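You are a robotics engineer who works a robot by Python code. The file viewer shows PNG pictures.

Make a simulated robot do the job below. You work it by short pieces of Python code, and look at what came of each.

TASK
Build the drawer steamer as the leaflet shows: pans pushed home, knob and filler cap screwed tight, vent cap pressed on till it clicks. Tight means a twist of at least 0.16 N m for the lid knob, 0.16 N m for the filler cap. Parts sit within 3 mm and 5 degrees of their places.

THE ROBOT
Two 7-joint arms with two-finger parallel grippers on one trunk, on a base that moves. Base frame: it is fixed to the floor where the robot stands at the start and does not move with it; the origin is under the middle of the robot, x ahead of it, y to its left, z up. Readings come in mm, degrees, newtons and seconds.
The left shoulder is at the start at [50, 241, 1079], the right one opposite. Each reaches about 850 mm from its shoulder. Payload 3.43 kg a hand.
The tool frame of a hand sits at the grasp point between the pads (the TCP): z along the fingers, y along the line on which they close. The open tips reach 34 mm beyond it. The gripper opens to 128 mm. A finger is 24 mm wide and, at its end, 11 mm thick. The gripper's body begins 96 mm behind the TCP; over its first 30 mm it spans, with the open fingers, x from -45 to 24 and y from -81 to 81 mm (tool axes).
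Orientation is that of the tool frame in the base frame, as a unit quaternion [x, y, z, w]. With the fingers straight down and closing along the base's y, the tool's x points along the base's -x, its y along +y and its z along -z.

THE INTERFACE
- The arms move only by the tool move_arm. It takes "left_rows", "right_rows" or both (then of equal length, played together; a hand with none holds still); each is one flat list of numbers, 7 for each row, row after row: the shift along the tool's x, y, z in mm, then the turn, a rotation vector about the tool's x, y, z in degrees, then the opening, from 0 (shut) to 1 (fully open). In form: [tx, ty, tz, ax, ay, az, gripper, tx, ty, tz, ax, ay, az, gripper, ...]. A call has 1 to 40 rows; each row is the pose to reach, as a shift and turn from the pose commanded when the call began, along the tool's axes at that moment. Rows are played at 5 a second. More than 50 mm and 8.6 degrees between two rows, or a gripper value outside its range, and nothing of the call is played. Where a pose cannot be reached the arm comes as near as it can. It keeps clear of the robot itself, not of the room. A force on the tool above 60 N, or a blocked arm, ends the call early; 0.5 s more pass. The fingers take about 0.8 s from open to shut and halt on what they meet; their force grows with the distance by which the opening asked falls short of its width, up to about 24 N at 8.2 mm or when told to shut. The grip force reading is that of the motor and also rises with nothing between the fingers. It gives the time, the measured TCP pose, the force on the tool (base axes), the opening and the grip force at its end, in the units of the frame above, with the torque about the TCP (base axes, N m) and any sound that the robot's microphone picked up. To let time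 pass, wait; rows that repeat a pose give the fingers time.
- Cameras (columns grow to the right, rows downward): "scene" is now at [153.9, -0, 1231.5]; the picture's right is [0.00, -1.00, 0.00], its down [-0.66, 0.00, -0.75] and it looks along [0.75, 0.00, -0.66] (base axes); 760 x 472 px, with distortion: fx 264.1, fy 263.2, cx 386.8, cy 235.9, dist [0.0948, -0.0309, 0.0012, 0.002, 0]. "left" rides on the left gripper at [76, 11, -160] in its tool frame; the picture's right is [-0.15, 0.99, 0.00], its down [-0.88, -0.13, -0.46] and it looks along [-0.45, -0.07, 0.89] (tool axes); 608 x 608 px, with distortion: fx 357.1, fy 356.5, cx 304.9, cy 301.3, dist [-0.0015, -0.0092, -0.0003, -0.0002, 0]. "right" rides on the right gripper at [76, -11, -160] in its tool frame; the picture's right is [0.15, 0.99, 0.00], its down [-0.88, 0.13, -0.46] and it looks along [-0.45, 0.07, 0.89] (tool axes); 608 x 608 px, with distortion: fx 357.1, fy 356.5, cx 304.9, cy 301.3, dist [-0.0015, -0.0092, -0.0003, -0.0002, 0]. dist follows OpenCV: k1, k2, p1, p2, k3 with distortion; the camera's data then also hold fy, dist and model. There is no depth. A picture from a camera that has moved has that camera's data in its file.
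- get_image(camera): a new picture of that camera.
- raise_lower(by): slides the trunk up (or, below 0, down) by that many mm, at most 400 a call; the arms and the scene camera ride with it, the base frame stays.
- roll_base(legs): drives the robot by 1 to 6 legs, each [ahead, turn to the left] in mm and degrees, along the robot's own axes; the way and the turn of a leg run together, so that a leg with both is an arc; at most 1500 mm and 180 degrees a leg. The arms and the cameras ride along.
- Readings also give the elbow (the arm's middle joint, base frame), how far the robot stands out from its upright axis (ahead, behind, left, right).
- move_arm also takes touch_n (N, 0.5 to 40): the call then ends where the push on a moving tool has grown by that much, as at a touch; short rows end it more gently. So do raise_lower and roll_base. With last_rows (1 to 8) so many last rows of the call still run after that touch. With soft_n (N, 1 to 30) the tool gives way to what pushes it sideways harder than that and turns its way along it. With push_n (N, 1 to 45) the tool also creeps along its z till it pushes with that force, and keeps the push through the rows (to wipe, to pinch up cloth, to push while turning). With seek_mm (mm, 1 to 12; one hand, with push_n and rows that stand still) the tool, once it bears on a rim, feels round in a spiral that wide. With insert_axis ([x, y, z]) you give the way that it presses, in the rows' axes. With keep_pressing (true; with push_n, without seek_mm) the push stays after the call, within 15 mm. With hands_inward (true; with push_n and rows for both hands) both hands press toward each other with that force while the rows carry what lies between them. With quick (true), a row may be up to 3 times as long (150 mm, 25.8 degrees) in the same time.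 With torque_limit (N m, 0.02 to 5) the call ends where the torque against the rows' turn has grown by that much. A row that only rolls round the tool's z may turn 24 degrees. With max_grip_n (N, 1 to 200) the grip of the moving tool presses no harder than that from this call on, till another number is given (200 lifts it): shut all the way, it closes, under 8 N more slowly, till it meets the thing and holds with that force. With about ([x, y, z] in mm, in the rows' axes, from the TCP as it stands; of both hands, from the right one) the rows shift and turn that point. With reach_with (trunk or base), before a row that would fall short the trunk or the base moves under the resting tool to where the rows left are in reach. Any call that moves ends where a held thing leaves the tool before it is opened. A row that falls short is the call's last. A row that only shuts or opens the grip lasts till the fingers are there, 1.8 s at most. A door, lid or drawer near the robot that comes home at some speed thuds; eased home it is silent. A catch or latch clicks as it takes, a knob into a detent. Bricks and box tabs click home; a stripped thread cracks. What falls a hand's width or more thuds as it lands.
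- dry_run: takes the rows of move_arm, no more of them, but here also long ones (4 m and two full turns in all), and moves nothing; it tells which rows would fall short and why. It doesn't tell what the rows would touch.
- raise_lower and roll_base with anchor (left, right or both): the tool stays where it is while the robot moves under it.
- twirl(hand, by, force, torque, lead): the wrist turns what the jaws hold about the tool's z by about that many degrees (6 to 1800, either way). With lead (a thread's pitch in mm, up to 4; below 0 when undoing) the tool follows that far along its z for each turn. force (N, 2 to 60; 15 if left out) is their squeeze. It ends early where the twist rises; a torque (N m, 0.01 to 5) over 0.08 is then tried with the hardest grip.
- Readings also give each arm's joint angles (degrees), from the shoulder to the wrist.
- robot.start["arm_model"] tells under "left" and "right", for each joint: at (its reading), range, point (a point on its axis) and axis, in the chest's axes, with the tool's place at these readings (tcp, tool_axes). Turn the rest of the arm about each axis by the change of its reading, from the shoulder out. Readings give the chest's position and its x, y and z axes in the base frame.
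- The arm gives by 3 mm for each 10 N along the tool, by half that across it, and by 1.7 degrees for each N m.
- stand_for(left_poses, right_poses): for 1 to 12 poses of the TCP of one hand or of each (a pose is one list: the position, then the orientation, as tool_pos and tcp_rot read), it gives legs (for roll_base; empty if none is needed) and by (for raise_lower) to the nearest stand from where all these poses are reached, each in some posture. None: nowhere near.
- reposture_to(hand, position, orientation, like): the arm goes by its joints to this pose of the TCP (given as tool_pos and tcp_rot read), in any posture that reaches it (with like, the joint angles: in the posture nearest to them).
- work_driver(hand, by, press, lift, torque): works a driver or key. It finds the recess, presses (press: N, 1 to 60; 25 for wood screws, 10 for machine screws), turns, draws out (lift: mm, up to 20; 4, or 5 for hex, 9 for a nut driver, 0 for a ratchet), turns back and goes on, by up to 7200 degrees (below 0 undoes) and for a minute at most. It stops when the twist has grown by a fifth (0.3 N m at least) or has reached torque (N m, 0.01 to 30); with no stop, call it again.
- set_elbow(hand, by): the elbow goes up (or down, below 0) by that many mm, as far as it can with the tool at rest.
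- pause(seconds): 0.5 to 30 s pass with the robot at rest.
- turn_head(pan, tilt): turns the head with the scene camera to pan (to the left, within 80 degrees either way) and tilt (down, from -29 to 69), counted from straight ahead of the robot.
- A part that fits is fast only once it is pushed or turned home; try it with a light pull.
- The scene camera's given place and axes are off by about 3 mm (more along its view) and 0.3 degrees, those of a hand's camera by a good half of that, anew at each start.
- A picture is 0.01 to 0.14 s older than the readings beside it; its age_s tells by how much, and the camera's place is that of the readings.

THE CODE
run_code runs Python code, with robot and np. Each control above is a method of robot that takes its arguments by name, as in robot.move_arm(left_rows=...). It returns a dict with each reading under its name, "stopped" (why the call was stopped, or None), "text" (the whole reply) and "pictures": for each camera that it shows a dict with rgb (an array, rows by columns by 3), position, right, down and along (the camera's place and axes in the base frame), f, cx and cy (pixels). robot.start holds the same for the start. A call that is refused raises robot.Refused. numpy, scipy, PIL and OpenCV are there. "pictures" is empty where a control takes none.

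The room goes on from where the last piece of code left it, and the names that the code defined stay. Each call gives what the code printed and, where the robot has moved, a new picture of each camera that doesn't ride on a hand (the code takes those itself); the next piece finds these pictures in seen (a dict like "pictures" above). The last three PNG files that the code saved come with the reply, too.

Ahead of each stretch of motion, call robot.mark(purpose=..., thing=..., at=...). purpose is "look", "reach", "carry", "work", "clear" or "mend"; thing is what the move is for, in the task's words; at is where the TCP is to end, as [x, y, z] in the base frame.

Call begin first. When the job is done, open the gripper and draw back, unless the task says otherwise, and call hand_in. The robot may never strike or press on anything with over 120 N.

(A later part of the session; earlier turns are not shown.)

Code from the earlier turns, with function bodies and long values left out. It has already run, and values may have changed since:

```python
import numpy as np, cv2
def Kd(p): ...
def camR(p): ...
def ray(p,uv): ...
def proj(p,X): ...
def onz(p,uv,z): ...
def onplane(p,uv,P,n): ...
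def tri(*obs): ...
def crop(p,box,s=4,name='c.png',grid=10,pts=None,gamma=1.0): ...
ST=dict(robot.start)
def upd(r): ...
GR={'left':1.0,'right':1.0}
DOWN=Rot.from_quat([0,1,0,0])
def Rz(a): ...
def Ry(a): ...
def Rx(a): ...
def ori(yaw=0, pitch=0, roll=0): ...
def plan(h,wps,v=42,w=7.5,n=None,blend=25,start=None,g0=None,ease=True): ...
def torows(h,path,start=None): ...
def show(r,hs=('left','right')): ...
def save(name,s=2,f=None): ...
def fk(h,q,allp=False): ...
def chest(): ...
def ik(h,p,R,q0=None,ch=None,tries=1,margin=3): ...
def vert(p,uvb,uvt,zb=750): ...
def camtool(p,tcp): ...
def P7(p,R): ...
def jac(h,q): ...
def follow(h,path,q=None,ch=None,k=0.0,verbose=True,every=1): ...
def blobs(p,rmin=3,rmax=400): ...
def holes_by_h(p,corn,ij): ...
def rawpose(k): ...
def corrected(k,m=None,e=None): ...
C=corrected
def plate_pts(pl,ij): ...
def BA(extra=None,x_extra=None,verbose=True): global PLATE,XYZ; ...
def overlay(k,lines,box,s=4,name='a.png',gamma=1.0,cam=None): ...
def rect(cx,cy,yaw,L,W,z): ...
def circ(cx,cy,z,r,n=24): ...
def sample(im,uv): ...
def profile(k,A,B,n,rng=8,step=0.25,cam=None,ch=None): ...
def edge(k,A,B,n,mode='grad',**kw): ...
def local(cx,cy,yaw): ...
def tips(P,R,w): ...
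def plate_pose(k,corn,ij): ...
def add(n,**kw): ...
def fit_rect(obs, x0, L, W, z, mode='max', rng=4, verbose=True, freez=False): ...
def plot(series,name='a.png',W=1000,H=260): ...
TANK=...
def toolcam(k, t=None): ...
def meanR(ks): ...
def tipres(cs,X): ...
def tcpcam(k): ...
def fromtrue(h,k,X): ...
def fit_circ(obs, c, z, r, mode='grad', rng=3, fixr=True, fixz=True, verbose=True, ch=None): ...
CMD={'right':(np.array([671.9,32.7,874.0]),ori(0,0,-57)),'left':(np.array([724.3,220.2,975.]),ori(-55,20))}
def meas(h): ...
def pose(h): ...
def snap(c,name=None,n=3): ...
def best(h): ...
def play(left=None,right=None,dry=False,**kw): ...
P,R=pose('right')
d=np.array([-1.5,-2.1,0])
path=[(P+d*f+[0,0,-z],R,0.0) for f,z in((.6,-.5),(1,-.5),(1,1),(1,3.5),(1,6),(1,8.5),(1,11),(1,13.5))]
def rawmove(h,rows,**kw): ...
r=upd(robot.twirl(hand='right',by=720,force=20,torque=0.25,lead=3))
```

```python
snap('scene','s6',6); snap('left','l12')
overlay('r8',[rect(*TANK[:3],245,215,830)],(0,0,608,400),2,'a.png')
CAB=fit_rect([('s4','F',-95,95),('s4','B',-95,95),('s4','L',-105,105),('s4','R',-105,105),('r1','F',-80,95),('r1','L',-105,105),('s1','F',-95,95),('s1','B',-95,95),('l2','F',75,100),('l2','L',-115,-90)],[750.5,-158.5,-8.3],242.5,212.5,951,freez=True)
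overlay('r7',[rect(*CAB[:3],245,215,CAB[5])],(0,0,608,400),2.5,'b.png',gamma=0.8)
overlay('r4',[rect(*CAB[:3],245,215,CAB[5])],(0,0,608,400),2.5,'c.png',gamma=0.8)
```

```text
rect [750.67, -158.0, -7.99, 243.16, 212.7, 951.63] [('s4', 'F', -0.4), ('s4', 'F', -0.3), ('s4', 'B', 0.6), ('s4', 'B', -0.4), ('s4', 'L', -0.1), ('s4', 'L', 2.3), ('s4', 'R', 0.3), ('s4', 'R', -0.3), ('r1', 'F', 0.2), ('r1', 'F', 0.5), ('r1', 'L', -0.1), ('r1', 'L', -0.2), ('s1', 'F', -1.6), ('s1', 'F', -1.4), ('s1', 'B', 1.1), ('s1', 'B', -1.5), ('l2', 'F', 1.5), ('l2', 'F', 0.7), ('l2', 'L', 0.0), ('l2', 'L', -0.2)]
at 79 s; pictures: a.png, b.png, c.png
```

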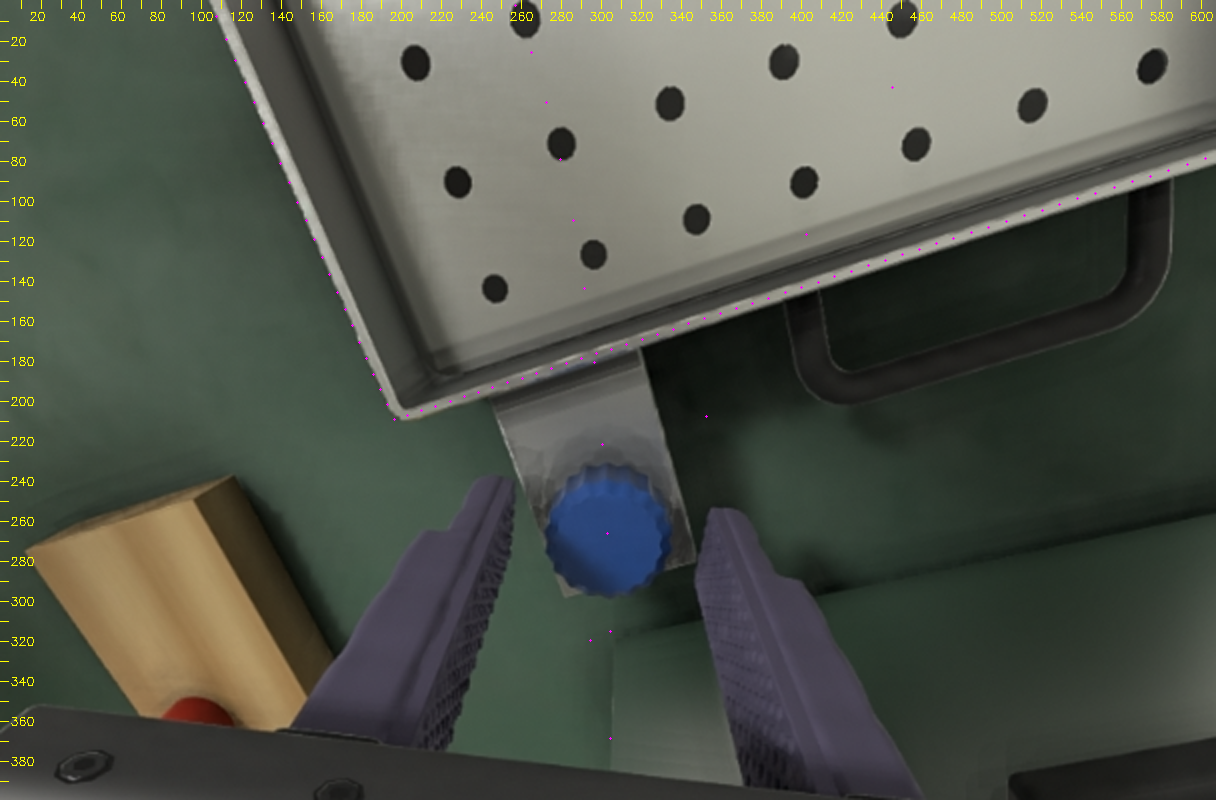

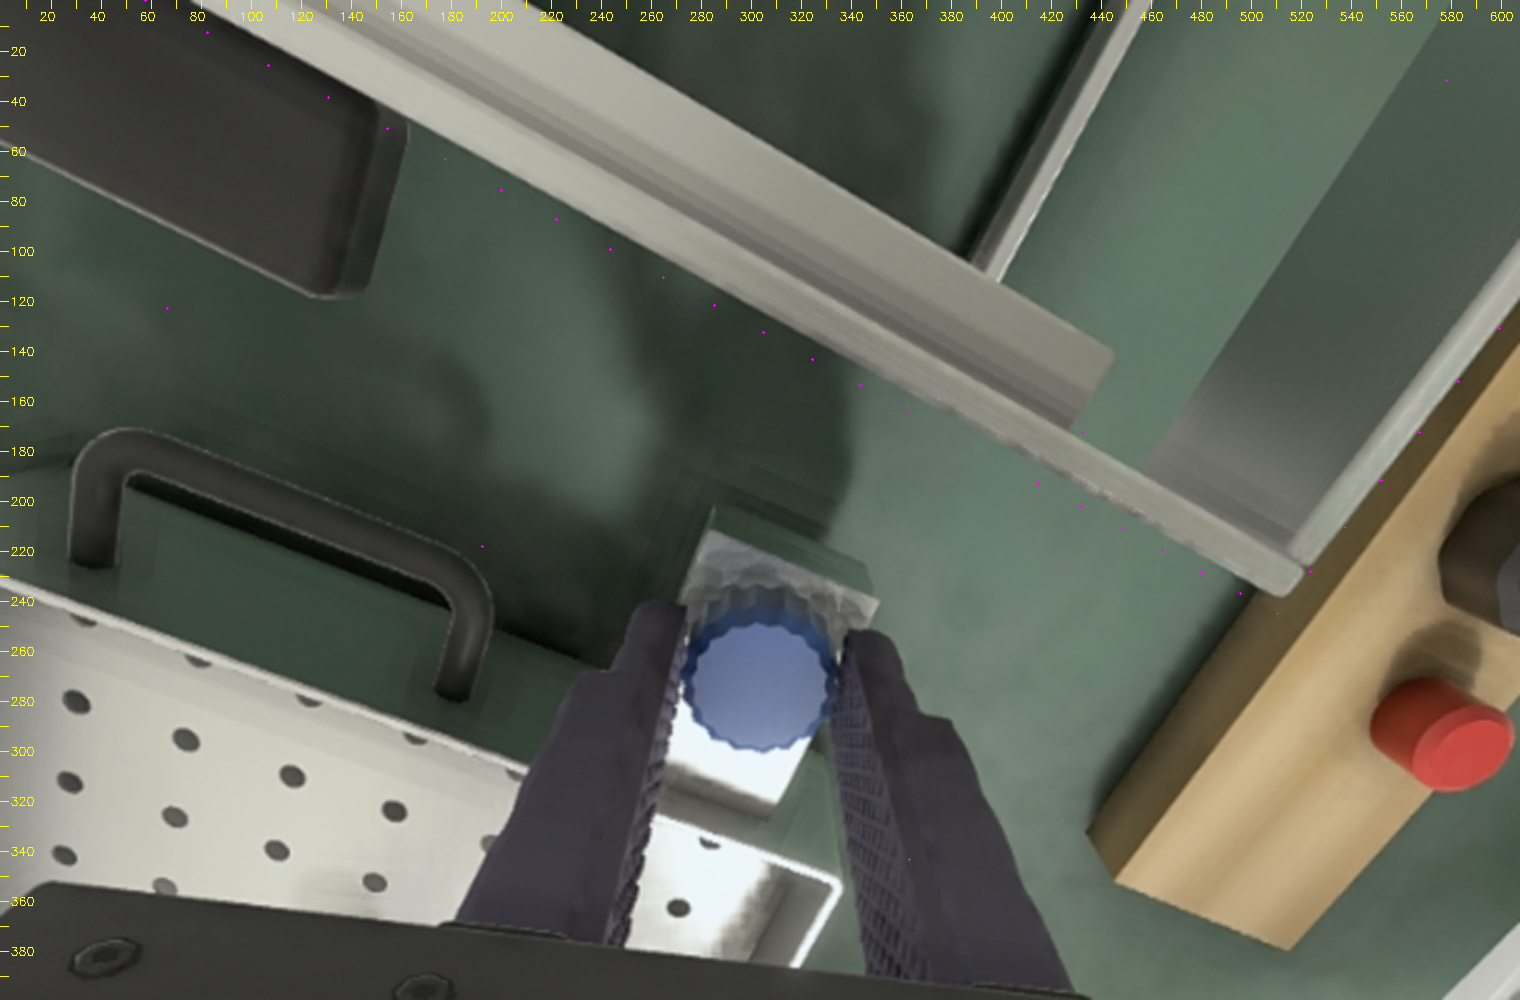

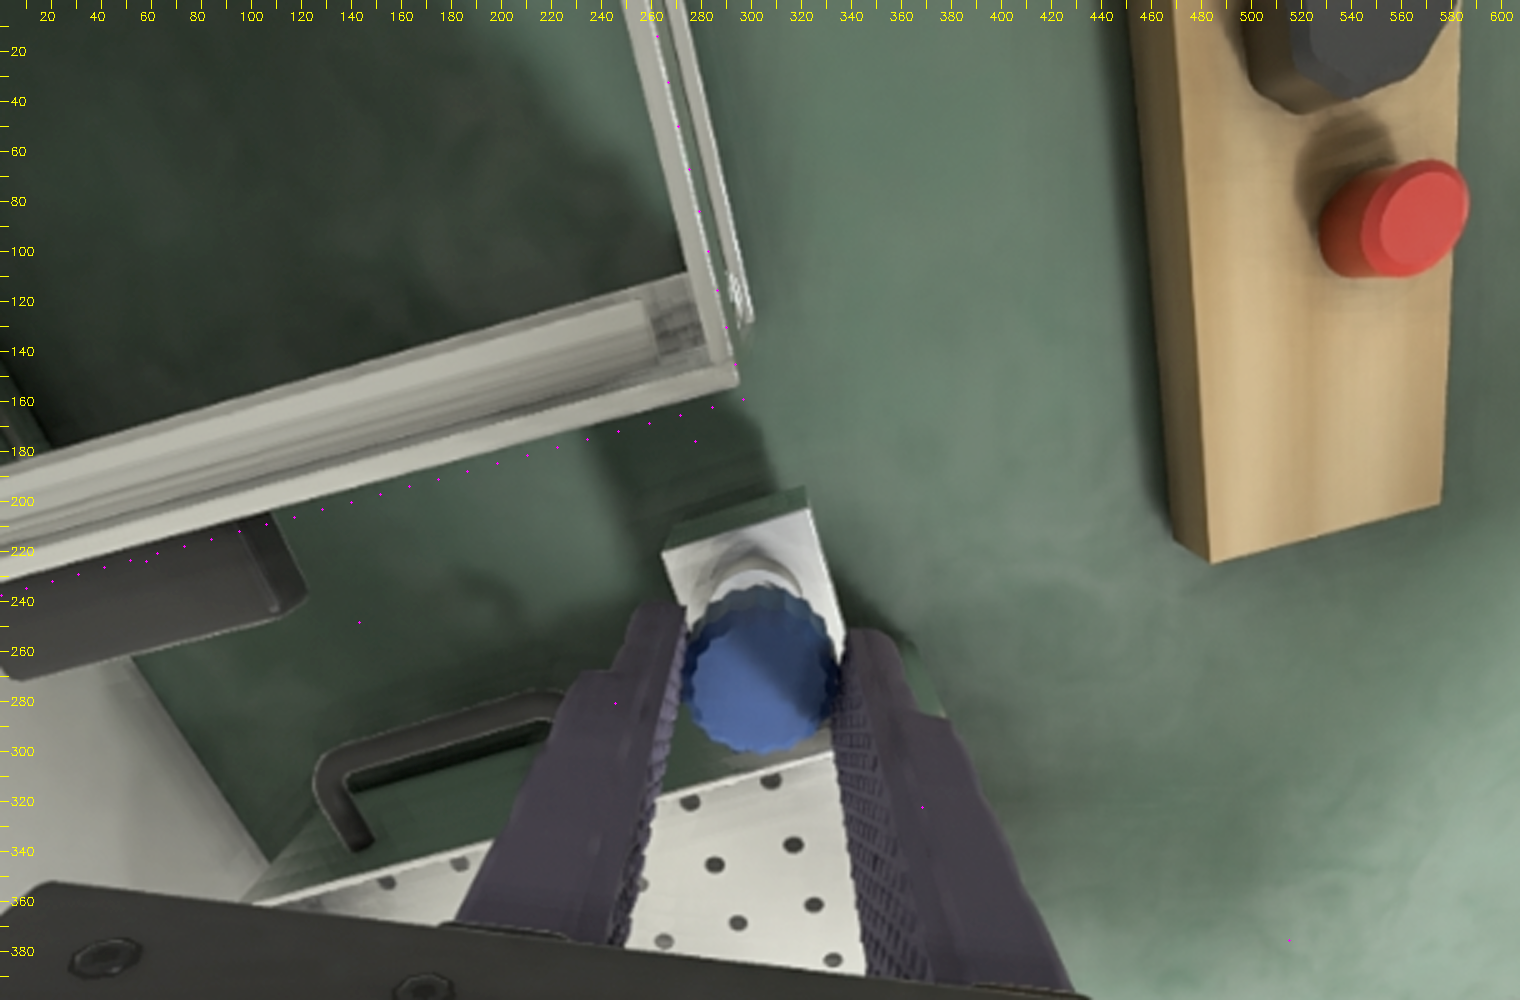

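```python
Lc=lambda X:Rz(-CAB[2]).apply(np.array(X)-[CAB[0],CAB[1],0])
for nme,a,b in(('corner',(514,238.5),(294.7,154)),('ledge',(445.5,141),(256.5,119)),('handle',(126,118),(110,245.5))):
    X,e=tri((C('r7'),a),(C('r4'),b)); print(nme,X,e,Lc(X))
for uv in [(404.4,294),(609/1,0)][:1]: pass
print('beam bottom',Lc(onplane(C('l2'),(40,337),local(*CAB[:3])(-122.5,0,0),Rz(CAB[2]).apply([1,0,0]))))
for uv in [(91,231.3),(79.5,254.5),(68,278.3),(55.5,304.7),(68,256),(56,280),(42.5,306.7),(79,235),(96,224)]: print(uv,Lc(onplane(C('l2'),uv,local(*CAB[:3])(-122.5,0,0),Rz(CAB[2]).apply([1,0,0]))))
print('handle far',Lc(XYZ['cabH']))
# right wall of room
print('table corner',onz(C('r1'),(65.5,18),760),onz(C('r1'),(79,280),760),onz(C('s4'),(555,266),760))
print('wall corner',onz(C('s4'),(557,262),760))
yaw=-8.2
Lcab=local(750.5,-159.3,yaw)
for pL_,pR_ in((25,0),(25,15),(30,10)):
    print('pitch',pL_,pR_)
    tipL=Lcab(0,106,932); tipR=Lcab(0,-106,932)
    RL=ori(yaw,pL_);RR=ori(yaw,pR_)
    gL=tipL-RL.apply([0,0,34]); gR=tipR-RR.apply([0,0,34])
    sh=np.array([TANK[0]-750.5,TANK[1]+159.3,0])
    P,R=pose('right')
    a=plan('right',[(P+[0,0,130],R),(gR+[0,0,60],RR),(gR,RR),(gR+[0,0,95],RR),(gR+sh+[-7,0,95],RR),(gR+sh+[-7,0,60],RR)],n=40)
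    follow('right',a,every=5)
    P,R=pose('left')
    a=plan('left',[(gL+[0,0,60],RL),(gL,RL),(gL+[0,0,95],RL),(gL+sh+[7,0,95],RL),(gL+sh+[7,0,60],RL)],n=24)
    follow('left',a,every=6)
```

```text
corner [644.4 -36.  951.7] [0.1, 0.1] [-122.2  106.   951.7]
ledge [655.2 -50.5 917.7] [0.1, 0.1] [-109.5   93.2  917.7]
handle [741.2 -28.3 912.6] [0.4, 0.4] [-27.4 127.1 912.6]
beam bottom [-122.5  105.   918.1]
(91, 231.3) [-122.5  104.8  778.5]
(79.5, 254.5) [-122.5  104.6  815.5]
(68, 278.3) [-122.5  104.7  849.2]
(55.5, 304.7) [-122.5  105.   882.4]
(68, 256) [-122.5   93.1  816.7]
(56, 280) [-122.5   93.4  850.5]
(42.5, 306.7) [-122.5   93.5  883.9]
(79, 235) [-122.5   93.3  783.6]
(96, 224) [-122.5  106.5  766. ]
handle far [ 29.9 129.8 910.4]
table corner [ 319.8 -438.8  760. ] [ 773.6 -480.1  760. ] [ 863.7 -486.1  760. ]
wall corner [ 879.5 -499.   760. ]
pitch 25 0
0 [672.  30. 869.] q [  86.    2. -101.   69.  -89.   78.    7.] elbow [ 540. -234. 1168.] err 0.0
5 [674.  18. 994.] q [ 98.   5. -94.  72. -81.  89.   2.] elbow [ 539. -252. 1232.] err 0.0
10 [ 692.  -64. 1003.] q [ 98.  17. -93.  78. -82.  91. -35.] elbow [ 530. -316. 1232.] err 0.0
15 [ 710. -145. 1013.] q [ 98.  28. -92.  80. -83.  93. -74.] elbow [ 511. -369. 1231.] err 0.0
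20 [ 727. -227. 1022.] q [  98.   36.  -91.   77.  -84.   95. -116.] elbow [ 490. -409. 1230.] err 0.0
25 [ 735. -264. 1000.] q [  96.   39.  -92.   75.  -86.   93. -136.] elbow [ 481. -424. 1218.] err 0.0
30 [ 737. -152. 1061.] q [ 101.   24.  -89.   69.  -82.   99. -126.] elbow [ 516. -351. 1250.] err 0.0
35 [ 739.   22. 1061.] q [ 101.   -6.  -89.   43.  -82.   98. -122.] elbow [ 531. -191. 1253.] err 0.0
39 [ 739.   74. 1026.] q [  98.  -19.  -91.   27.  -83.   95. -126.] elbow [ 516. -125. 1232.] err 0.0
0 [725. 214. 976.] q [ 88.  51. -87.  94.  93. -72. -12.] elbow [ 443.  468. 1187.] err 0.0
6 [ 745.   13. 1011.] q [ 95.  18. -90.  88.  76. -77.  52.] elbow [ 532.  318. 1217.] err 0.0
12 [ 752.  -40. 1054.] q [ 99.   6. -88.  76.  76. -83.  64.] elbow [ 539.  251. 1242.] err 0.0
18 [ 764.  187. 1058.] q [ 98.  42. -87.  95.  79. -80.  46.] elbow [ 476.  430. 1228.] err 0.0
23 [ 769.  286. 1023.] q [ 94.  54. -88.  94.  79. -74.  34.] elbow [ 430.  479. 1207.] err 0.0
pitch 25 15
0 [672.  30. 869.] q [  86.    2. -101.   69.  -89.   78.    7.] elbow [ 540. -234. 1168.] err 0.0
5 [674.  17. 994.] q [ 98.   5. -94.  72. -81.  89.   2.] elbow [ 539. -250. 1233.] err 0.0
10 [ 689.  -63. 1003.] q [100.  16. -95.  82. -85.  91. -31.] elbow [ 530. -311. 1241.] err 0.0
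15 [ 704. -144. 1012.] q [101.  29. -96.  90. -90.  90. -65.] elbow [ 507. -375. 1245.] err 0.0
20 [ 720. -225. 1021.] q [ 102.   42.  -97.   95.  -93.   86. -104.] elbow [ 468. -436. 1243.] err 0.0
25 [ 727. -263.  997.] q [ 100.   48.  -98.   96.  -96.   81. -123.] elbow [ 448. -461. 1228.] err 0.0
30 [ 728. -151. 1060.] q [ 105.   32.  -94.   90.  -91.   88. -113.] elbow [ 495. -388. 1264.] err 0.0
35 [ 730.   23. 1060.] q [ 105.    2.  -94.   69.  -90.   88. -106.] elbow [ 532. -235. 1270.] err 0.0
39 [ 730.   75. 1025.] q [ 101.   -8.  -95.   59.  -91.   86. -105.] elbow [ 530. -182. 1249.] err 0.0
0 [725. 214. 976.] q [ 88.  51. -87.  94.  93. -72. -12.] elbow [ 443.  468. 1187.] err 0.0
6 [ 745.   13. 1011.] q [ 95.  18. -90.  88.  76. -77.  52.] elbow [ 532.  318. 1217.] err 0.0
12 [ 752.  -40. 1054.] q [ 99.   6. -88.  76.  76. -83.  64.] elbow [ 539.  251. 1242.] err 0.0
18 [ 764.  187. 1058.] q [ 98.  42. -87.  95.  79. -80.  46.] elbow [ 476.  430. 1228.] err 0.0
23 [ 769.  286. 1023.] q [ 94.  54. -88.  94.  79. -74.  34.] elbow [ 430.  479. 1207.] err 0.0
pitch 30 10
0 [672.  30. 869.] q [  86.    2. -101.   69.  -89.   78.    7.] elbow [ 540. -234. 1168.] err 0.0
5 [674.  18. 994.] q [ 98.   5. -94.  72. -81.  89.   2.] elbow [ 539. -250. 1233.] err 0.0
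10 [ 690.  -64. 1003.] q [ 99.  17. -95.  80. -84.  91. -32.] elbow [ 530. -313. 1238.] err 0.0
15 [ 706. -145. 1012.] q [100.  29. -95.  87. -87.  91. -69.] elbow [ 508. -374. 1240.] err 0.0
20 [ 722. -226. 1021.] q [ 101.   40.  -95.   90.  -90.   89. -108.] elbow [ 475. -429. 1238.] err 0.0
25 [ 730. -263.  998.] q [  99.   46.  -95.   90.  -92.   85. -128.] elbow [ 459. -451. 1225.] err 0.0
30 [ 731. -151. 1060.] q [ 104.   29.  -92.   84.  -87.   91. -118.] elbow [ 502. -378. 1259.] err 0.0
35 [ 733.   23. 1060.] q [ 103.    0.  -92.   62.  -87.   91. -111.] elbow [ 533. -225. 1264.] err 0.0
39 [ 733.   75. 1025.] q [ 100.  -10.  -94.   51.  -88.   88. -111.] elbow [ 529. -171. 1244.] err 0.0
0 [725. 214. 976.] q [ 88.  51. -87.  94.  93. -72. -12.] elbow [ 443.  469. 1187.] err 0.0
6 [ 743.   13. 1010.] q [ 94.  20. -90.  92.  71. -76.  56.] elbow [ 530.  327. 1212.] err 0.0
12 [ 749.  -40. 1053.] q [ 98.   8. -88.  83.  70. -82.  68.] elbow [ 539.  262. 1235.] err 0.0
18 [ 761.  187. 1056.] q [ 97.  45. -87. 101.  74. -77.  50.] elbow [ 466.  443. 1222.] err 0.0
23 [ 766.  286. 1021.] q [ 93.  58. -87. 100.  75. -70.  37.] elbow [ 416.  491. 1202.] err 0.0
at 79 s; pictures: none, as the robot has not moved
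```

```python
yaw=-8.2
Lcab=local(750.5,-159.0,yaw)
RL=ori(yaw,28);RR=ori(yaw,12)
gL=Lcab(18,106,929)-RL.apply([0,0,34]); gR=Lcab(18,-106,929)-RR.apply([0,0,34])
GR['right']=0.42
P,R=pose('right')
pR=plan('right',[(P+[0,0,60],R,0.42),([680,15,1010],ori(0,3,85),0.3),([705,-120,1035],ori(yaw,10,15),0.2)],w=8,v=42)
follow('right',pR,every=4)
robot.mark(purpose='reach',thing='cabinet',at=list(gR))
play(right=pR)
print(ST['stands out'])
r=upd(robot.set_elbow(hand='right',by=135)); show(r,['right']); print(ST['right_elbow'],ST['stands out'],best('right')[0])
```

```text
0 [672.  30. 872.] q [  86.    2. -101.   69.  -88.   78.    7.] elbow [ 540. -235. 1169.] err 0.0
4 [676.  22. 970.] q [ 96.   5. -96.  73. -84.  86. -11.] elbow [ 540. -248. 1221.] err 0.0
8 [ 686.  -19. 1016.] q [100.  11. -93.  79. -85.  90. -43.] elbow [ 534. -284. 1246.] err 0.0
12 [ 699.  -88. 1029.] q [102.  22. -93.  87. -87.  90. -78.] elbow [ 519. -343. 1251.] err 0.0
15 [ 705. -120. 1035.] q [102.  28. -93.  90. -89.  89. -95.] elbow [ 508. -370. 1251.] err 0.0
right cmd [ 705. -120. 1035.] best [ 707.3 -118.  1034.6] rot err [-0.07, -0.07, 0.11] elbow [509.4, -366.7, 1248.9]
stopped: None t 82.5 base [181.3, -0.4, -0.0] chest [181.5, -0.8, 1192.4]
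right tool_pos=[706.5, -118.2, 1036.4] tcp_rot=[0.2, 0.976, 0.005, 0.088] wrist_force=[-0.7, -1.1, 0.1] torque=[0.0, 0.01, 0.0] gripper_width=26.9 finger_force=0.1 joint angles=[101.5, 27.6, -92.4, 89.9, -89.2, 89.6, -94.9]
  > right joints allow a turn about the tool's z of: [270.0, -70.0]
[600.0, 280.0, 537.0, 428.0]
stopped: None t 84.0 base [181.3, -0.4, -0.0] chest [181.4, -0.6, 1192.4]
right tool_pos=[705.9, -120.0, 1035.4] tcp_rot=[0.2, 0.976, 0.005, 0.088] wrist_force=[0.2, -0.1, -0.5] torque=[0.02, 0.02, 0.0] gripper_width=26.9 finger_force=0.0 joint angles=[131.6, 14.6, -136.5, 90.1, -54.4, 59.3, -104.9]
[471.9, -307.4, 1381.4] [600.0, 280.0, 537.0, 375.0] [ 706.5 -119.2 1034.5]
at 84 s; pictures: scene
```

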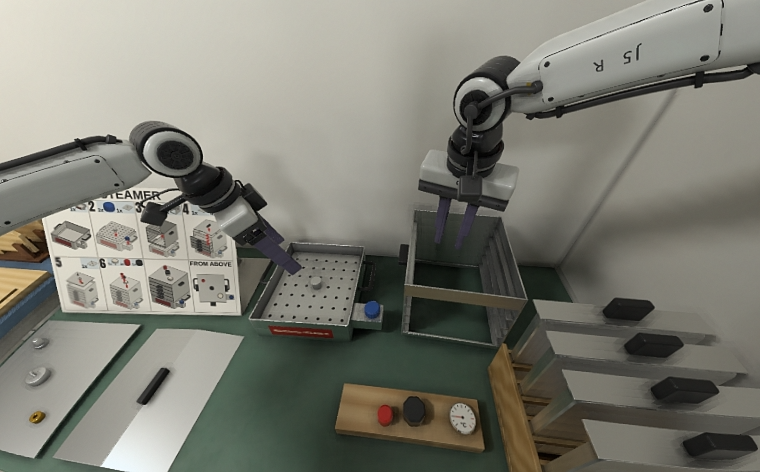

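```python
snap('right','r9'); 
for pit,lx in((12,18),(8,18),(8,30),(4,18)):
    RR=ori(yaw,pit); gR=Lcab(lx,-106,929)-RR.apply([0,0,34]); print(pit,lx)
    end=local(*TANK[:3])(lx,-106,929+60)-ori(TANK[2],pit).apply([0,0,34])
    a=plan('right',[(gR+[0,0,50],RR),(gR,RR),(gR+[0,0,95],RR),(end+[0,0,35],ori(TANK[2],pit)),(end,None)],n=24)
    o=follow('right',a,verbose=False)
    for i in(5,7,8,9,12,16,21,23): print('  ',a[i][0].round(),o[i][0].round(),o[i][1].round(),round(o[i][2],1))
overlay('r9',[rect(750.5,-159,yaw,245,215,951.7)],(0,0,608,400),2.5,'a.png',gamma=0.8)
```

```text
12 18
   [ 743. -254. 1011.] [ 128.   31. -142.   88.  -62.   58. -132.] [ 454. -390. 1350.] 0.0
   [ 746. -265.  977.] [ 125.   31. -143.   88.  -65.   54. -133.] [ 461. -394. 1335.] 0.0
   [ 746. -265.  999.] [ 127.   32. -142.   87.  -64.   57. -135.] [ 455. -395. 1343.] 0.0
   [ 746. -265. 1031.] [ 130.   32. -141.   86.  -61.   61. -136.] [ 447. -396. 1354.] 0.0
   [ 750. -196. 1057.] [ 130.   23. -137.   83.  -58.   64. -132.] [ 462. -353. 1368.] 0.0
   [ 756.  -68. 1057.] [ 125.    6. -131.   72.  -53.   66. -125.] [ 492. -260. 1360.] 0.0
   [ 763.   71. 1042.] [ 114.  -17. -128.   42.  -51.   75. -126.] [ 501. -135. 1301.] 0.0
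   [ 763.   72. 1022.] [ 113.  -17. -128.   43.  -51.   72. -125.] [ 504. -135. 1293.] 0.0
8 18
   [ 745. -254. 1012.] [ 126.   30. -140.   83.  -59.   63. -136.] [ 462. -385. 1342.] 0.0
   [ 749. -266.  977.] [ 122.   31. -141.   82.  -61.   59. -138.] [ 469. -389. 1325.] 0.0
   [ 749. -266.  999.] [ 124.   31. -140.   82.  -60.   62. -139.] [ 464. -390. 1334.] 0.0
   [ 749. -266. 1031.] [ 127.   31. -139.   81.  -58.   66. -140.] [ 457. -390. 1346.] 0.0
   [ 752. -197. 1058.] [ 127.   22. -135.   77.  -54.   69. -136.] [ 471. -347. 1359.] 0.0
   [ 759.  -69. 1058.] [ 122.    5. -130.   65.  -50.   71. -130.] [ 499. -254. 1348.] 0.0
   [ 766.   71. 1043.] [ 110.  -20. -127.   30.  -48.   81. -132.] [ 503. -119. 1279.] 0.0
   [ 766.   72. 1023.] [ 109.  -20. -128.   32.  -49.   79. -131.] [ 505. -121. 1272.] 0.0
8 30
   [ 755. -253. 1013.] [ 125.   29. -139.   80.  -58.   64. -138.] [ 467. -380. 1339.] 0.0
   [ 760. -268.  977.] [ 121.   30. -140.   78.  -60.   60. -140.] [ 476. -385. 1320.] 0.0
   [ 760. -268.  996.] [ 122.   30. -139.   78.  -59.   62. -141.] [ 471. -385. 1327.] 0.0
   [ 760. -268. 1028.] [ 125.   30. -138.   77.  -58.   66. -142.] [ 464. -385. 1339.] 0.0
   [ 764. -200. 1058.] [ 126.   22. -135.   74.  -54.   70. -138.] [ 477. -343. 1353.] 0.0
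   [ 770.  -71. 1058.] [ 121.    4. -130.   61.  -50.   72. -132.] [ 503. -250. 1341.] 0.0
   [ 778.   70. 1043.] [ 103.  -23. -110.   18.  -68.   88. -136.] [ 504. -104. 1248.] 0.0
   [ 778.   71. 1023.] [ 101.  -22. -111.   21.  -69.   86. -134.] [ 508. -110. 1241.] 0.0
4 18
   [ 747. -254. 1012.] [ 124.   29. -138.   77.  -56.   67. -140.] [ 471. -379. 1334.] 0.0
   [ 751. -266.  977.] [ 120.   29. -139.   76.  -57.   64. -143.] [ 478. -383. 1316.] 0.0
   [ 751. -266.  999.] [ 122.   29. -138.   76.  -56.   67. -143.] [ 474. -383. 1325.] 0.0
   [ 751. -266. 1031.] [ 124.   29. -137.   75.  -55.   71. -144.] [ 467. -382. 1337.] 0.0
   [ 754. -197. 1058.] [ 125.   21. -134.   71.  -52.   74. -140.] [ 480. -340. 1349.] 0.0
   [ 761.  -69. 1058.] [ 120.    3. -129.   58.  -48.   76. -134.] [ 506. -246. 1336.] 0.0
   [ 768.   71. 1043.] [  99.  -23.  -90.   16.  -87.   94. -136.] [ 505. -104. 1238.] 3.2
   [ 768.   72. 1023.] [  97.  -23.  -90.   17.  -88.   92. -136.] [ 507. -104. 1227.] 2.1
at 84 s; pictures: a.png
```

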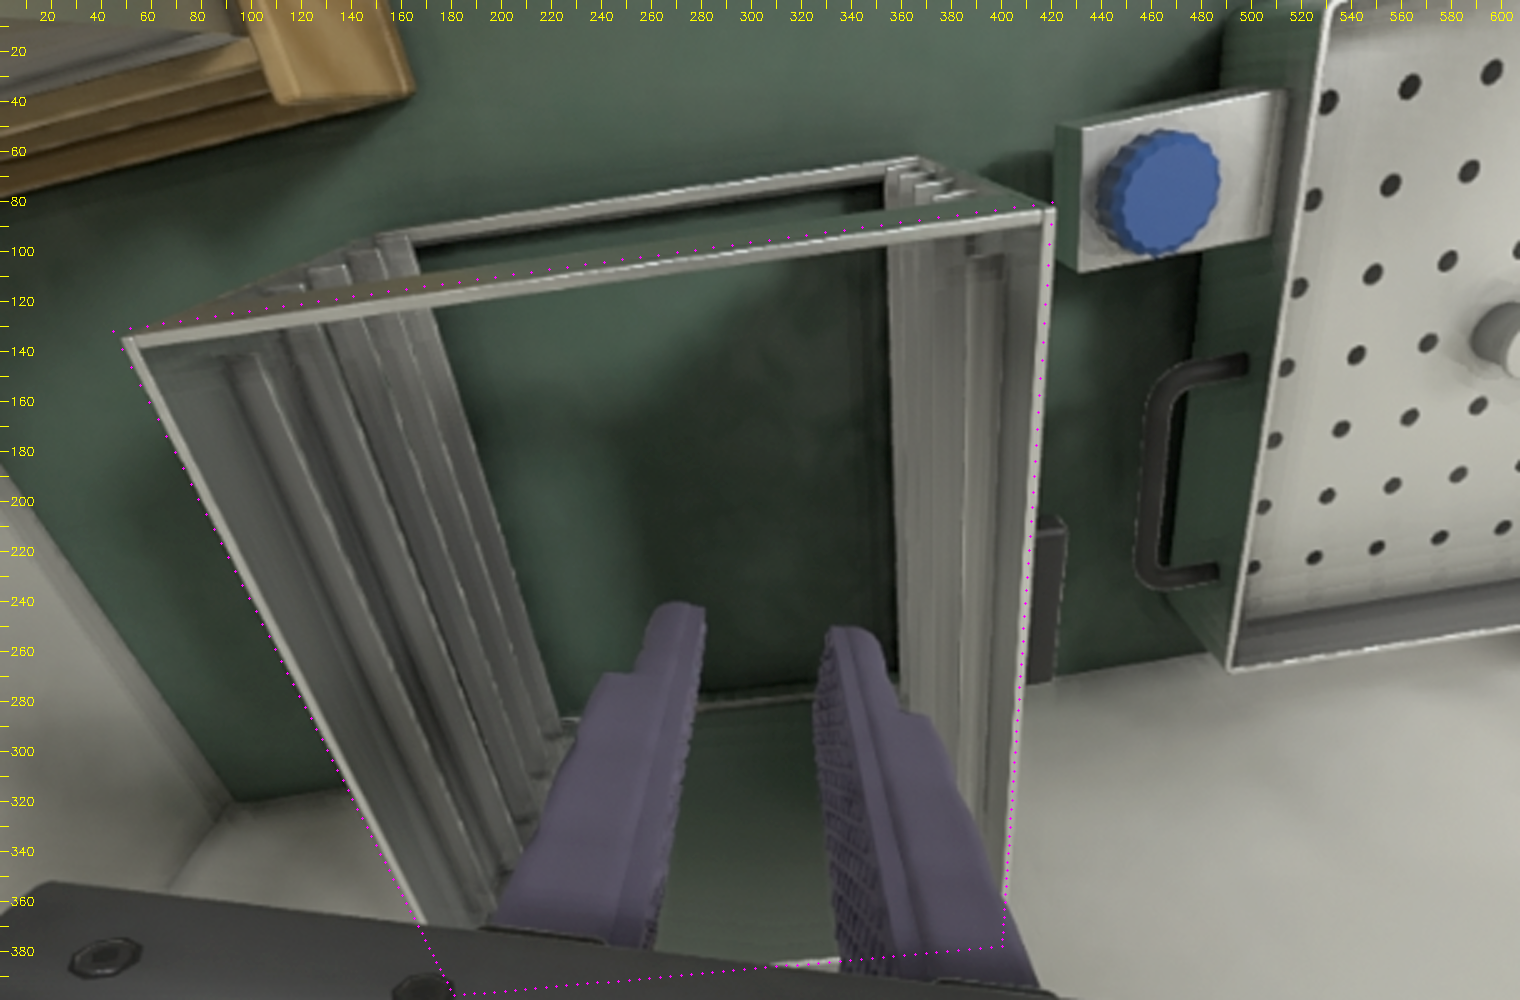

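```python
CAB=fit_rect([('r9','F',-95,95),('r9','L',-105,90),('r9','R',-105,80),('s4','B',-95,95),('r1','F',-80,95),('r1','L',-105,105)],[751.2,-159,-8.2],242.5,212.5,951.7)
# room corner from vertical planes
A=[];b=[]
for k,uvs in(('s3',[(535,218),(549,190)]),('s4',[(560,258),(670,85),(730,8)]),('r9',[(88,325),(70,350)])):
    for uv in uvs:
        o,v=ray(C(k),uv); n=np.array([-v[1],v[0]]);n/=np.linalg.norm(n); A.append(n);b.append(n@o[:2])
print('room corner',np.linalg.lstsq(np.array(A),np.array(b),rcond=None)[0],'table corner',onz(C('r9'),(95,320.5),760),'table back',onz(C('r9'),(470,263.5),760))
yaw=CAB[2]; Lcab=local(*CAB[:3]); RL=ori(yaw,15); RR=ori(yaw,8)
gL=Lcab(-40,106.2,929)-RL.apply([0,0,34]); gR=Lcab(70,-106.2,929)-RR.apply([0,0,34]); print(gL,gR)
c0,Rc0=chest(); piv=np.array([181.3,-0.4,0]); turn=Rz(12)
ch2=(piv+turn.apply(c0-piv),turn.as_matrix()@Rc0)
for h,g,Rg,lx,ly,pit in(('right',gR,RR,70,-106.2,8),('left',gL,RL,-40,106.2,15)):
    a=plan(h,[(g+[0,0,55],Rg),(g,Rg),(g+[0,0,60],Rg),(g+[-25,50,95],Rg)],n=24); o=follow(h,a,verbose=False)
    for i in(4,8,10,12,14,18,23): print('  ',a[i][0].round(),o[i][0].round(),o[i][1].round(),round(o[i][2],1))
    st=(piv+turn.apply(a[-1][0]-piv),turn*Rg); Re=ori(TANK[2],pit); end=local(*TANK[:3])(lx,ly,929+60)-Re.apply([0,0,34])
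    a2=plan(h,[(end+[0,0,35],Re),(end,Re)],start=st); follow(h,a2,q=o[-1][0],ch=ch2,every=4)
for X in rect(*CAB[:3],245,215,0)[:4]: print(piv+turn.apply(X+[-25,50,0]-piv))
```

```text
rect [751.01, -157.8, -8.0, 242.49, 212.52, 951.7] [('r9', 'F', 0.3), ('r9', 'F', 0.2), ('r9', 'L', 0.5), ('r9', 'L', 0.1), ('r9', 'R', 0.2), ('r9', 'R', -0.2), ('s4', 'B', 0.5), ('s4', 'B', -0.5), ('r1', 'F', -0.4), ('r1', 'F', -0.2), ('r1', 'L', -0.2), ('r1', 'L', -0.2)]
room corner [ 861.7 -486.3] table corner [ 864.9 -482.7  760. ] table back [912.8  67.1 760. ]
[717.5 -45.8 961.8] [ 800.9 -272.   962.7]
   [ 737. -171. 1029.] [ 128.   20. -137.   84.  -56.   62. -119.] [ 473. -336. 1363.] 0.0
   [ 774. -229. 1023.] [ 123.   24. -137.   74.  -56.   65. -135.] [ 481. -356. 1337.] 0.0
   [ 791. -257. 1018.] [ 120.   25. -137.   67.  -56.   67. -144.] [ 487. -361. 1322.] 0.0
   [ 800. -271.  999.] [ 116.   25. -137.   64.  -56.   66. -148.] [ 493. -363. 1307.] 0.0
   [ 801. -272.  977.] [ 114.   25. -137.   64.  -57.   64. -148.] [ 497. -363. 1297.] 0.0
   [ 797. -264. 1024.] [ 119.   25. -136.   64.  -56.   69. -148.] [ 488. -361. 1319.] 0.0
   [ 776. -222. 1058.] [ 124.   23. -135.   70.  -54.   71. -141.] [ 479. -349. 1346.] 0.0
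0 [ 809.  -85. 1058.] q [ 124.   21. -135.   69.  -54.   71. -140.] elbow [ 546. -272. 1345.] err 0.0
4 [ 817.   60. 1051.] q [ 113.   -4. -131.   39.  -49.   79. -132.] elbow [ 556. -133. 1299.] err 0.0
6 [ 818.   68. 1023.] q [ 110.   -5. -132.   38.  -50.   77. -130.] elbow [ 559. -127. 1284.] err 0.0
   [722. 146. 987.] [ 91.  42. -88.  96.  87. -74.  13.] [ 478.  431. 1198.] 0.0
   [ 720.   61. 1000.] [ 94.  26. -90.  92.  83. -79.  40.] [ 518.  360. 1214.] 0.0
   [ 719.   19. 1007.] [ 96.  18. -90.  87.  83. -81.  50.] [ 532.  315. 1221.] 0.0
   [ 718.  -23. 1013.] [ 97.   9. -90.  79.  83. -84.  59.] [ 540.  267. 1228.] 0.0
   [717. -45. 996.] [ 95.   4. -92.  75.  82. -84.  64.] [ 542.  241. 1221.] 0.0
   [ 716.  -43. 1011.] [ 97.   4. -91.  75.  83. -85.  64.] [ 541.  243. 1229.] 0.0
   [ 692.    4. 1057.] [101.  14. -87.  87.  87. -90.  66.] [ 532.  294. 1252.] 0.0
0 [ 683.  122. 1057.] q [101.  16. -87.  88.  87. -89.  64.] elbow [ 460.  369. 1251.] err 0.0
4 [ 718.  276. 1054.] q [ 99.  33. -87.  82.  88. -86.  34.] elbow [ 413.  448. 1234.] err 0.0
6 [ 721.  289. 1022.] q [ 96.  34. -88.  82.  86. -83.  32.] elbow [ 409.  455. 1219.] err 0.0
[ 621.7 -108.     0. ]
[866.1 -90.9   0. ]
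[851.1 123.6   0. ]
[606.7 106.5   0. ]
at 84 s; pictures: none, as the robot has not moved
```

```python
GR['right']=0.21
pL=plan('left',[(gL+[0,0,45],RL,0.2)],v=30)
pR=plan('right',[(gR+[-8,28,50],RR,0.2)],n=len(pL))
play(left=pL,right=pR,dry=True)
robot.mark(purpose='reach',thing='cabinet',at=list(gR))
play(left=pL,right=pR); print(ST['stands out'])
```

```text
11 rows: every row is in reach
left cmd [ 717.5  -45.8 1006.8] best [ 718.   -45.2 1006.2] rot err [0.18, -0.31, 0.39] elbow [539.7, 242.6, 1223.5]
right cmd [ 792.9 -244.  1012.7] best [ 792.6 -245.2 1012.8] rot err [0.25, -0.03, 0.09] elbow [493.9, -373.2, 1292.9]
stopped: None t 87.2 base [181.3, -0.4, -0.0] chest [181.5, 0.8, 1193.1]
left tool_pos=[718.4, -44.2, 1006.4] tcp_rot=[0.066, 0.989, -0.007, 0.133] wrist_force=[0.2, 0.3, -0.7] torque=[0.0, 0.05, 0.03] gripper_width=25.3 finger_force=0.4 joint angles=[95.0, 3.9, -89.6, 75.0, 80.8, -85.4, 64.2]
right tool_pos=[792.7, -245.1, 1012.8] tcp_rot=[0.069, 0.995, -0.002, 0.069] wrist_force=[-0.3, -0.9, -0.5] torque=[0.0, 0.04, -0.03] gripper_width=26.9 finger_force=0.0 joint angles=[112.7, 28.1, -122.9, 66.6, -67.5, 73.0, -141.1]
  > left joints allow a turn about the tool's z of: [230.0, -110.0]
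  > right joints allow a turn about the tool's z of: [320.0, -30.0]
[644.0, 280.0, 300.0, 446.0]
at 87 s; pictures: scene
```

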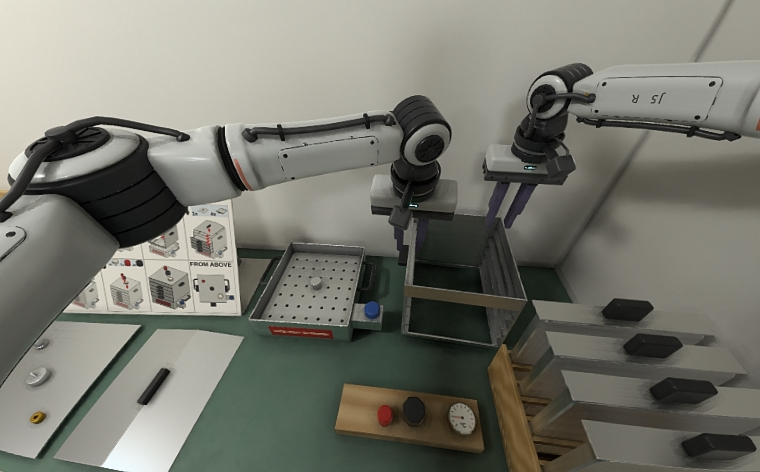

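```python
r=upd(robot.set_elbow(hand='right',by=35)); print(ST['right_joint angles'],ST['right_elbow'],ST['stands out'])
snap('right','r10'); snap('left','l13')
print(tcpcam('r10')[0],tcpcam('l13')[0])
Lcab=local(*CAB[:3]); ey=Rz(CAB[2]).apply([0,1,0]); ex=Rz(CAB[2]).apply([1,0,0])
g1=[(lambda ov:(ov[0]-106.25,ov[1]))(profile('r10',Lcab(a,-106.25,951.7),Lcab(b,-106.25,951.7),ey)) for a,b in((-40,-20),(0,20),(30,45))]
g2=[(lambda ov:(ov[0]+106.25,ov[1]))(profile('l13',Lcab(a,106.25,951.7),Lcab(b,106.25,951.7),ey)) for a,b in((-118,-100),(-90,-70),(-60,-45))]
g3=[(lambda ov:(ov[0]-121.25,ov[1]))(profile('l13',Lcab(-121.25,a,951.7),Lcab(-121.25,b,951.7),ex)) for a,b in((20,40),(50,70),(80,100))]
plot([g1,g2,g3],'c.png')
overlay('r10',[rect(*CAB[:3],245,215,951.7)],(0,0,608,400),2,'a.png',gamma=0.8)
overlay('l13',[rect(*CAB[:3],245,215,951.7)],(0,0,608,400),2,'b.png',gamma=0.8)
```

```text
[120.3, 22.0, -140.2, 66.5, -51.6, 65.1, -146.2] [489.9, -350.5, 1328.4] [644.0, 280.0, 300.0, 418.0]
[ 792.7 -245.3 1012.9] [ 717.6  -46.  1006.1]
at 88 s; pictures: scene, c.png, a.png, b.png
```

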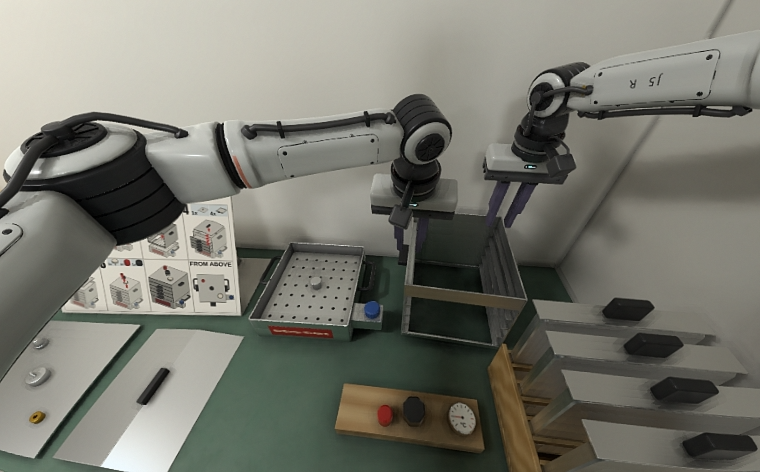

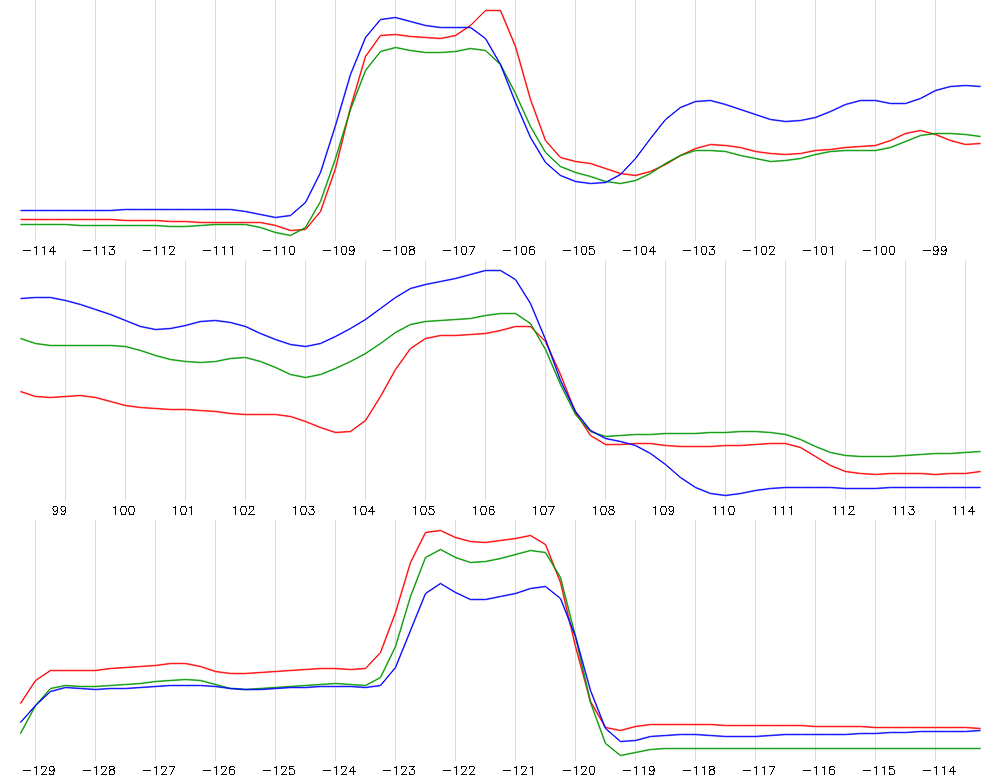

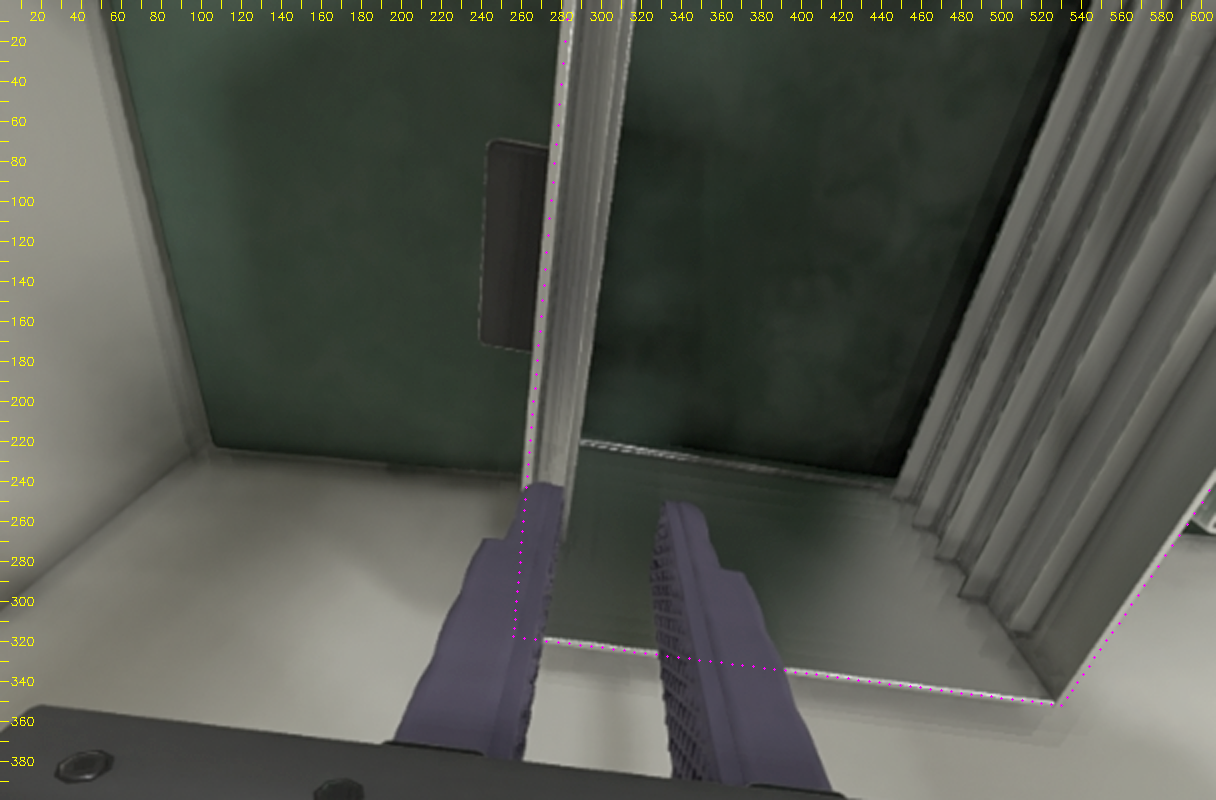

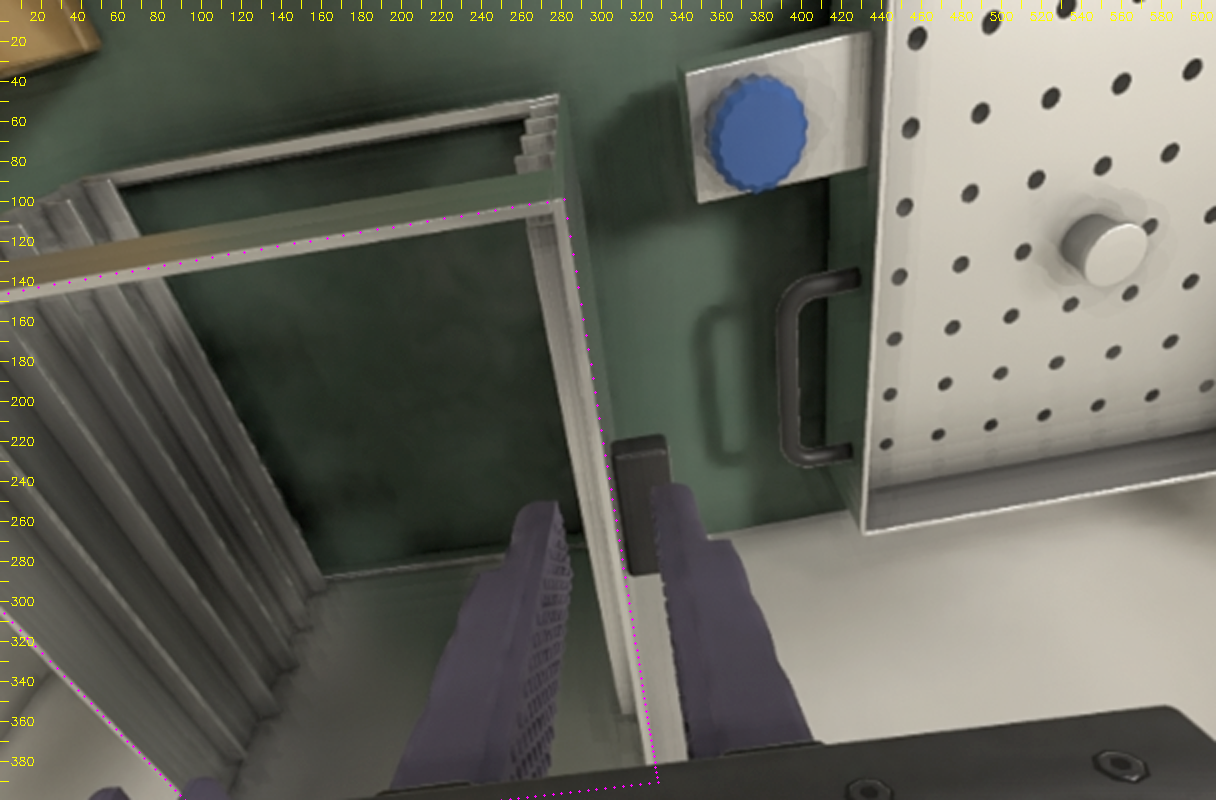

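```python
yaw=-8.15; RL=ori(yaw,15); RR=ori(yaw,5)
gL=Lcab(-50,105.8,929)-RL.apply([0,0,34]); gR=Lcab(80,-107.3,929)-RR.apply([0,0,34])
pR=[(gR+[-3,8,42],ori(yaw,6),0.2),(gR+[0,0,30],RR,0.2),(gR+[0,0,12],RR,0.18),(gR,RR,0.15)]
pL=[(gL+[5,0,38],RL,0.2),(gL+[0,0,27],RL,0.2),(gL+[0,0,12],RL,0.18),(gL,RL,0.15)]
follow('right',pR); 
robot.mark(purpose='reach',thing='cabinet',at=list(gR))
play(left=pL,right=pR); print(ST['stands out'])
snap('right','r11'); snap('left','l14')
for k,ly,rg in(('r11',-107.5,(-10,20)),('l14',105.8,(-118,-90))):
    P,R=tcpcam(k); l=Lc=Rz(-CAB[2]).apply(P+R.apply([0,0,34])-[CAB[0],CAB[1],0])
    a=edge(k,Lcab(rg[0],ly,951.7),Lcab(rg[1],ly,951.7),ey,'up',rng=4); b=edge(k,Lcab(rg[0],ly,951.7),Lcab(rg[1],ly,951.7),ey,'dn',rng=4)
    print(k,'tip',l,'wall',ly+a,ly+b)
crop('r11',(200,150,420,400),3,'a.png',gamma=.8);crop('l14',(200,150,420,400),3,'b.png',gamma=.8)
```

```text
0 [ 809. -267. 1005.] q [ 116.   21. -139.   56.  -50.   69. -153.] elbow [ 502. -342. 1305.] err 0.0
1 [ 812. -275.  993.] q [ 113.   21. -139.   53.  -49.   70. -155.] elbow [ 507. -341. 1294.] err 0.0
2 [ 812. -275.  975.] q [ 112.   21. -139.   54.  -50.   68. -154.] elbow [ 510. -342. 1287.] err 0.0
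3 [ 812. -275.  963.] q [ 110.   21. -140.   54.  -50.   67. -154.] elbow [ 512. -342. 1281.] err 0.0
left cmd [707.5 -44.8 961.8] best [707.4 -43.7 959.6] rot err [0.07, 0.01, 0.22] elbow [541.0, 246.4, 1202.2]
right cmd [ 812.4 -274.8  962.9] best [ 810.2 -273.9  960.9] rot err [0.04, 0.02, -0.08] elbow [509.6, -359.1, 1261.3]
stopped: None t 89.6 base [181.3, -0.4, -0.0] chest [181.1, -0.4, 1194.5]
left tool_pos=[707.0, -43.4, 959.7] tcp_rot=[0.068, 0.989, -0.009, 0.13] wrist_force=[-0.4, -0.8, 0.2] torque=[-0.01, 0.0, -0.02] gripper_width=19.6 finger_force=0.1 joint angles=[91.4, 4.8, -93.0, 78.3, 78.1, -81.5, 67.1]
right tool_pos=[811.9, -273.8, 961.5] tcp_rot=[0.072, 0.996, -0.003, 0.042] wrist_force=[-0.8, 0.1, -0.2] torque=[0.03, -0.04, 0.0] gripper_width=18.7 finger_force=0.3 joint angles=[105.7, 25.0, -126.2, 54.4, -63.1, 71.6, -150.1]
  > left joints allow a turn about the tool's z of: [240.0, -110.0]
  > right joints allow a turn about the tool's z of: [320.0, -20.0]
[668.0, 280.0, 304.0, 429.0]
r11 tip [  77.1 -106.9  926.7] wall -109.072709441185 -106.0595812574029
l14 tip [-50.1 106.8 926.8] wall 105.61225787848234 108.57060706727206
at 90 s; pictures: scene, a.png, b.png
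```

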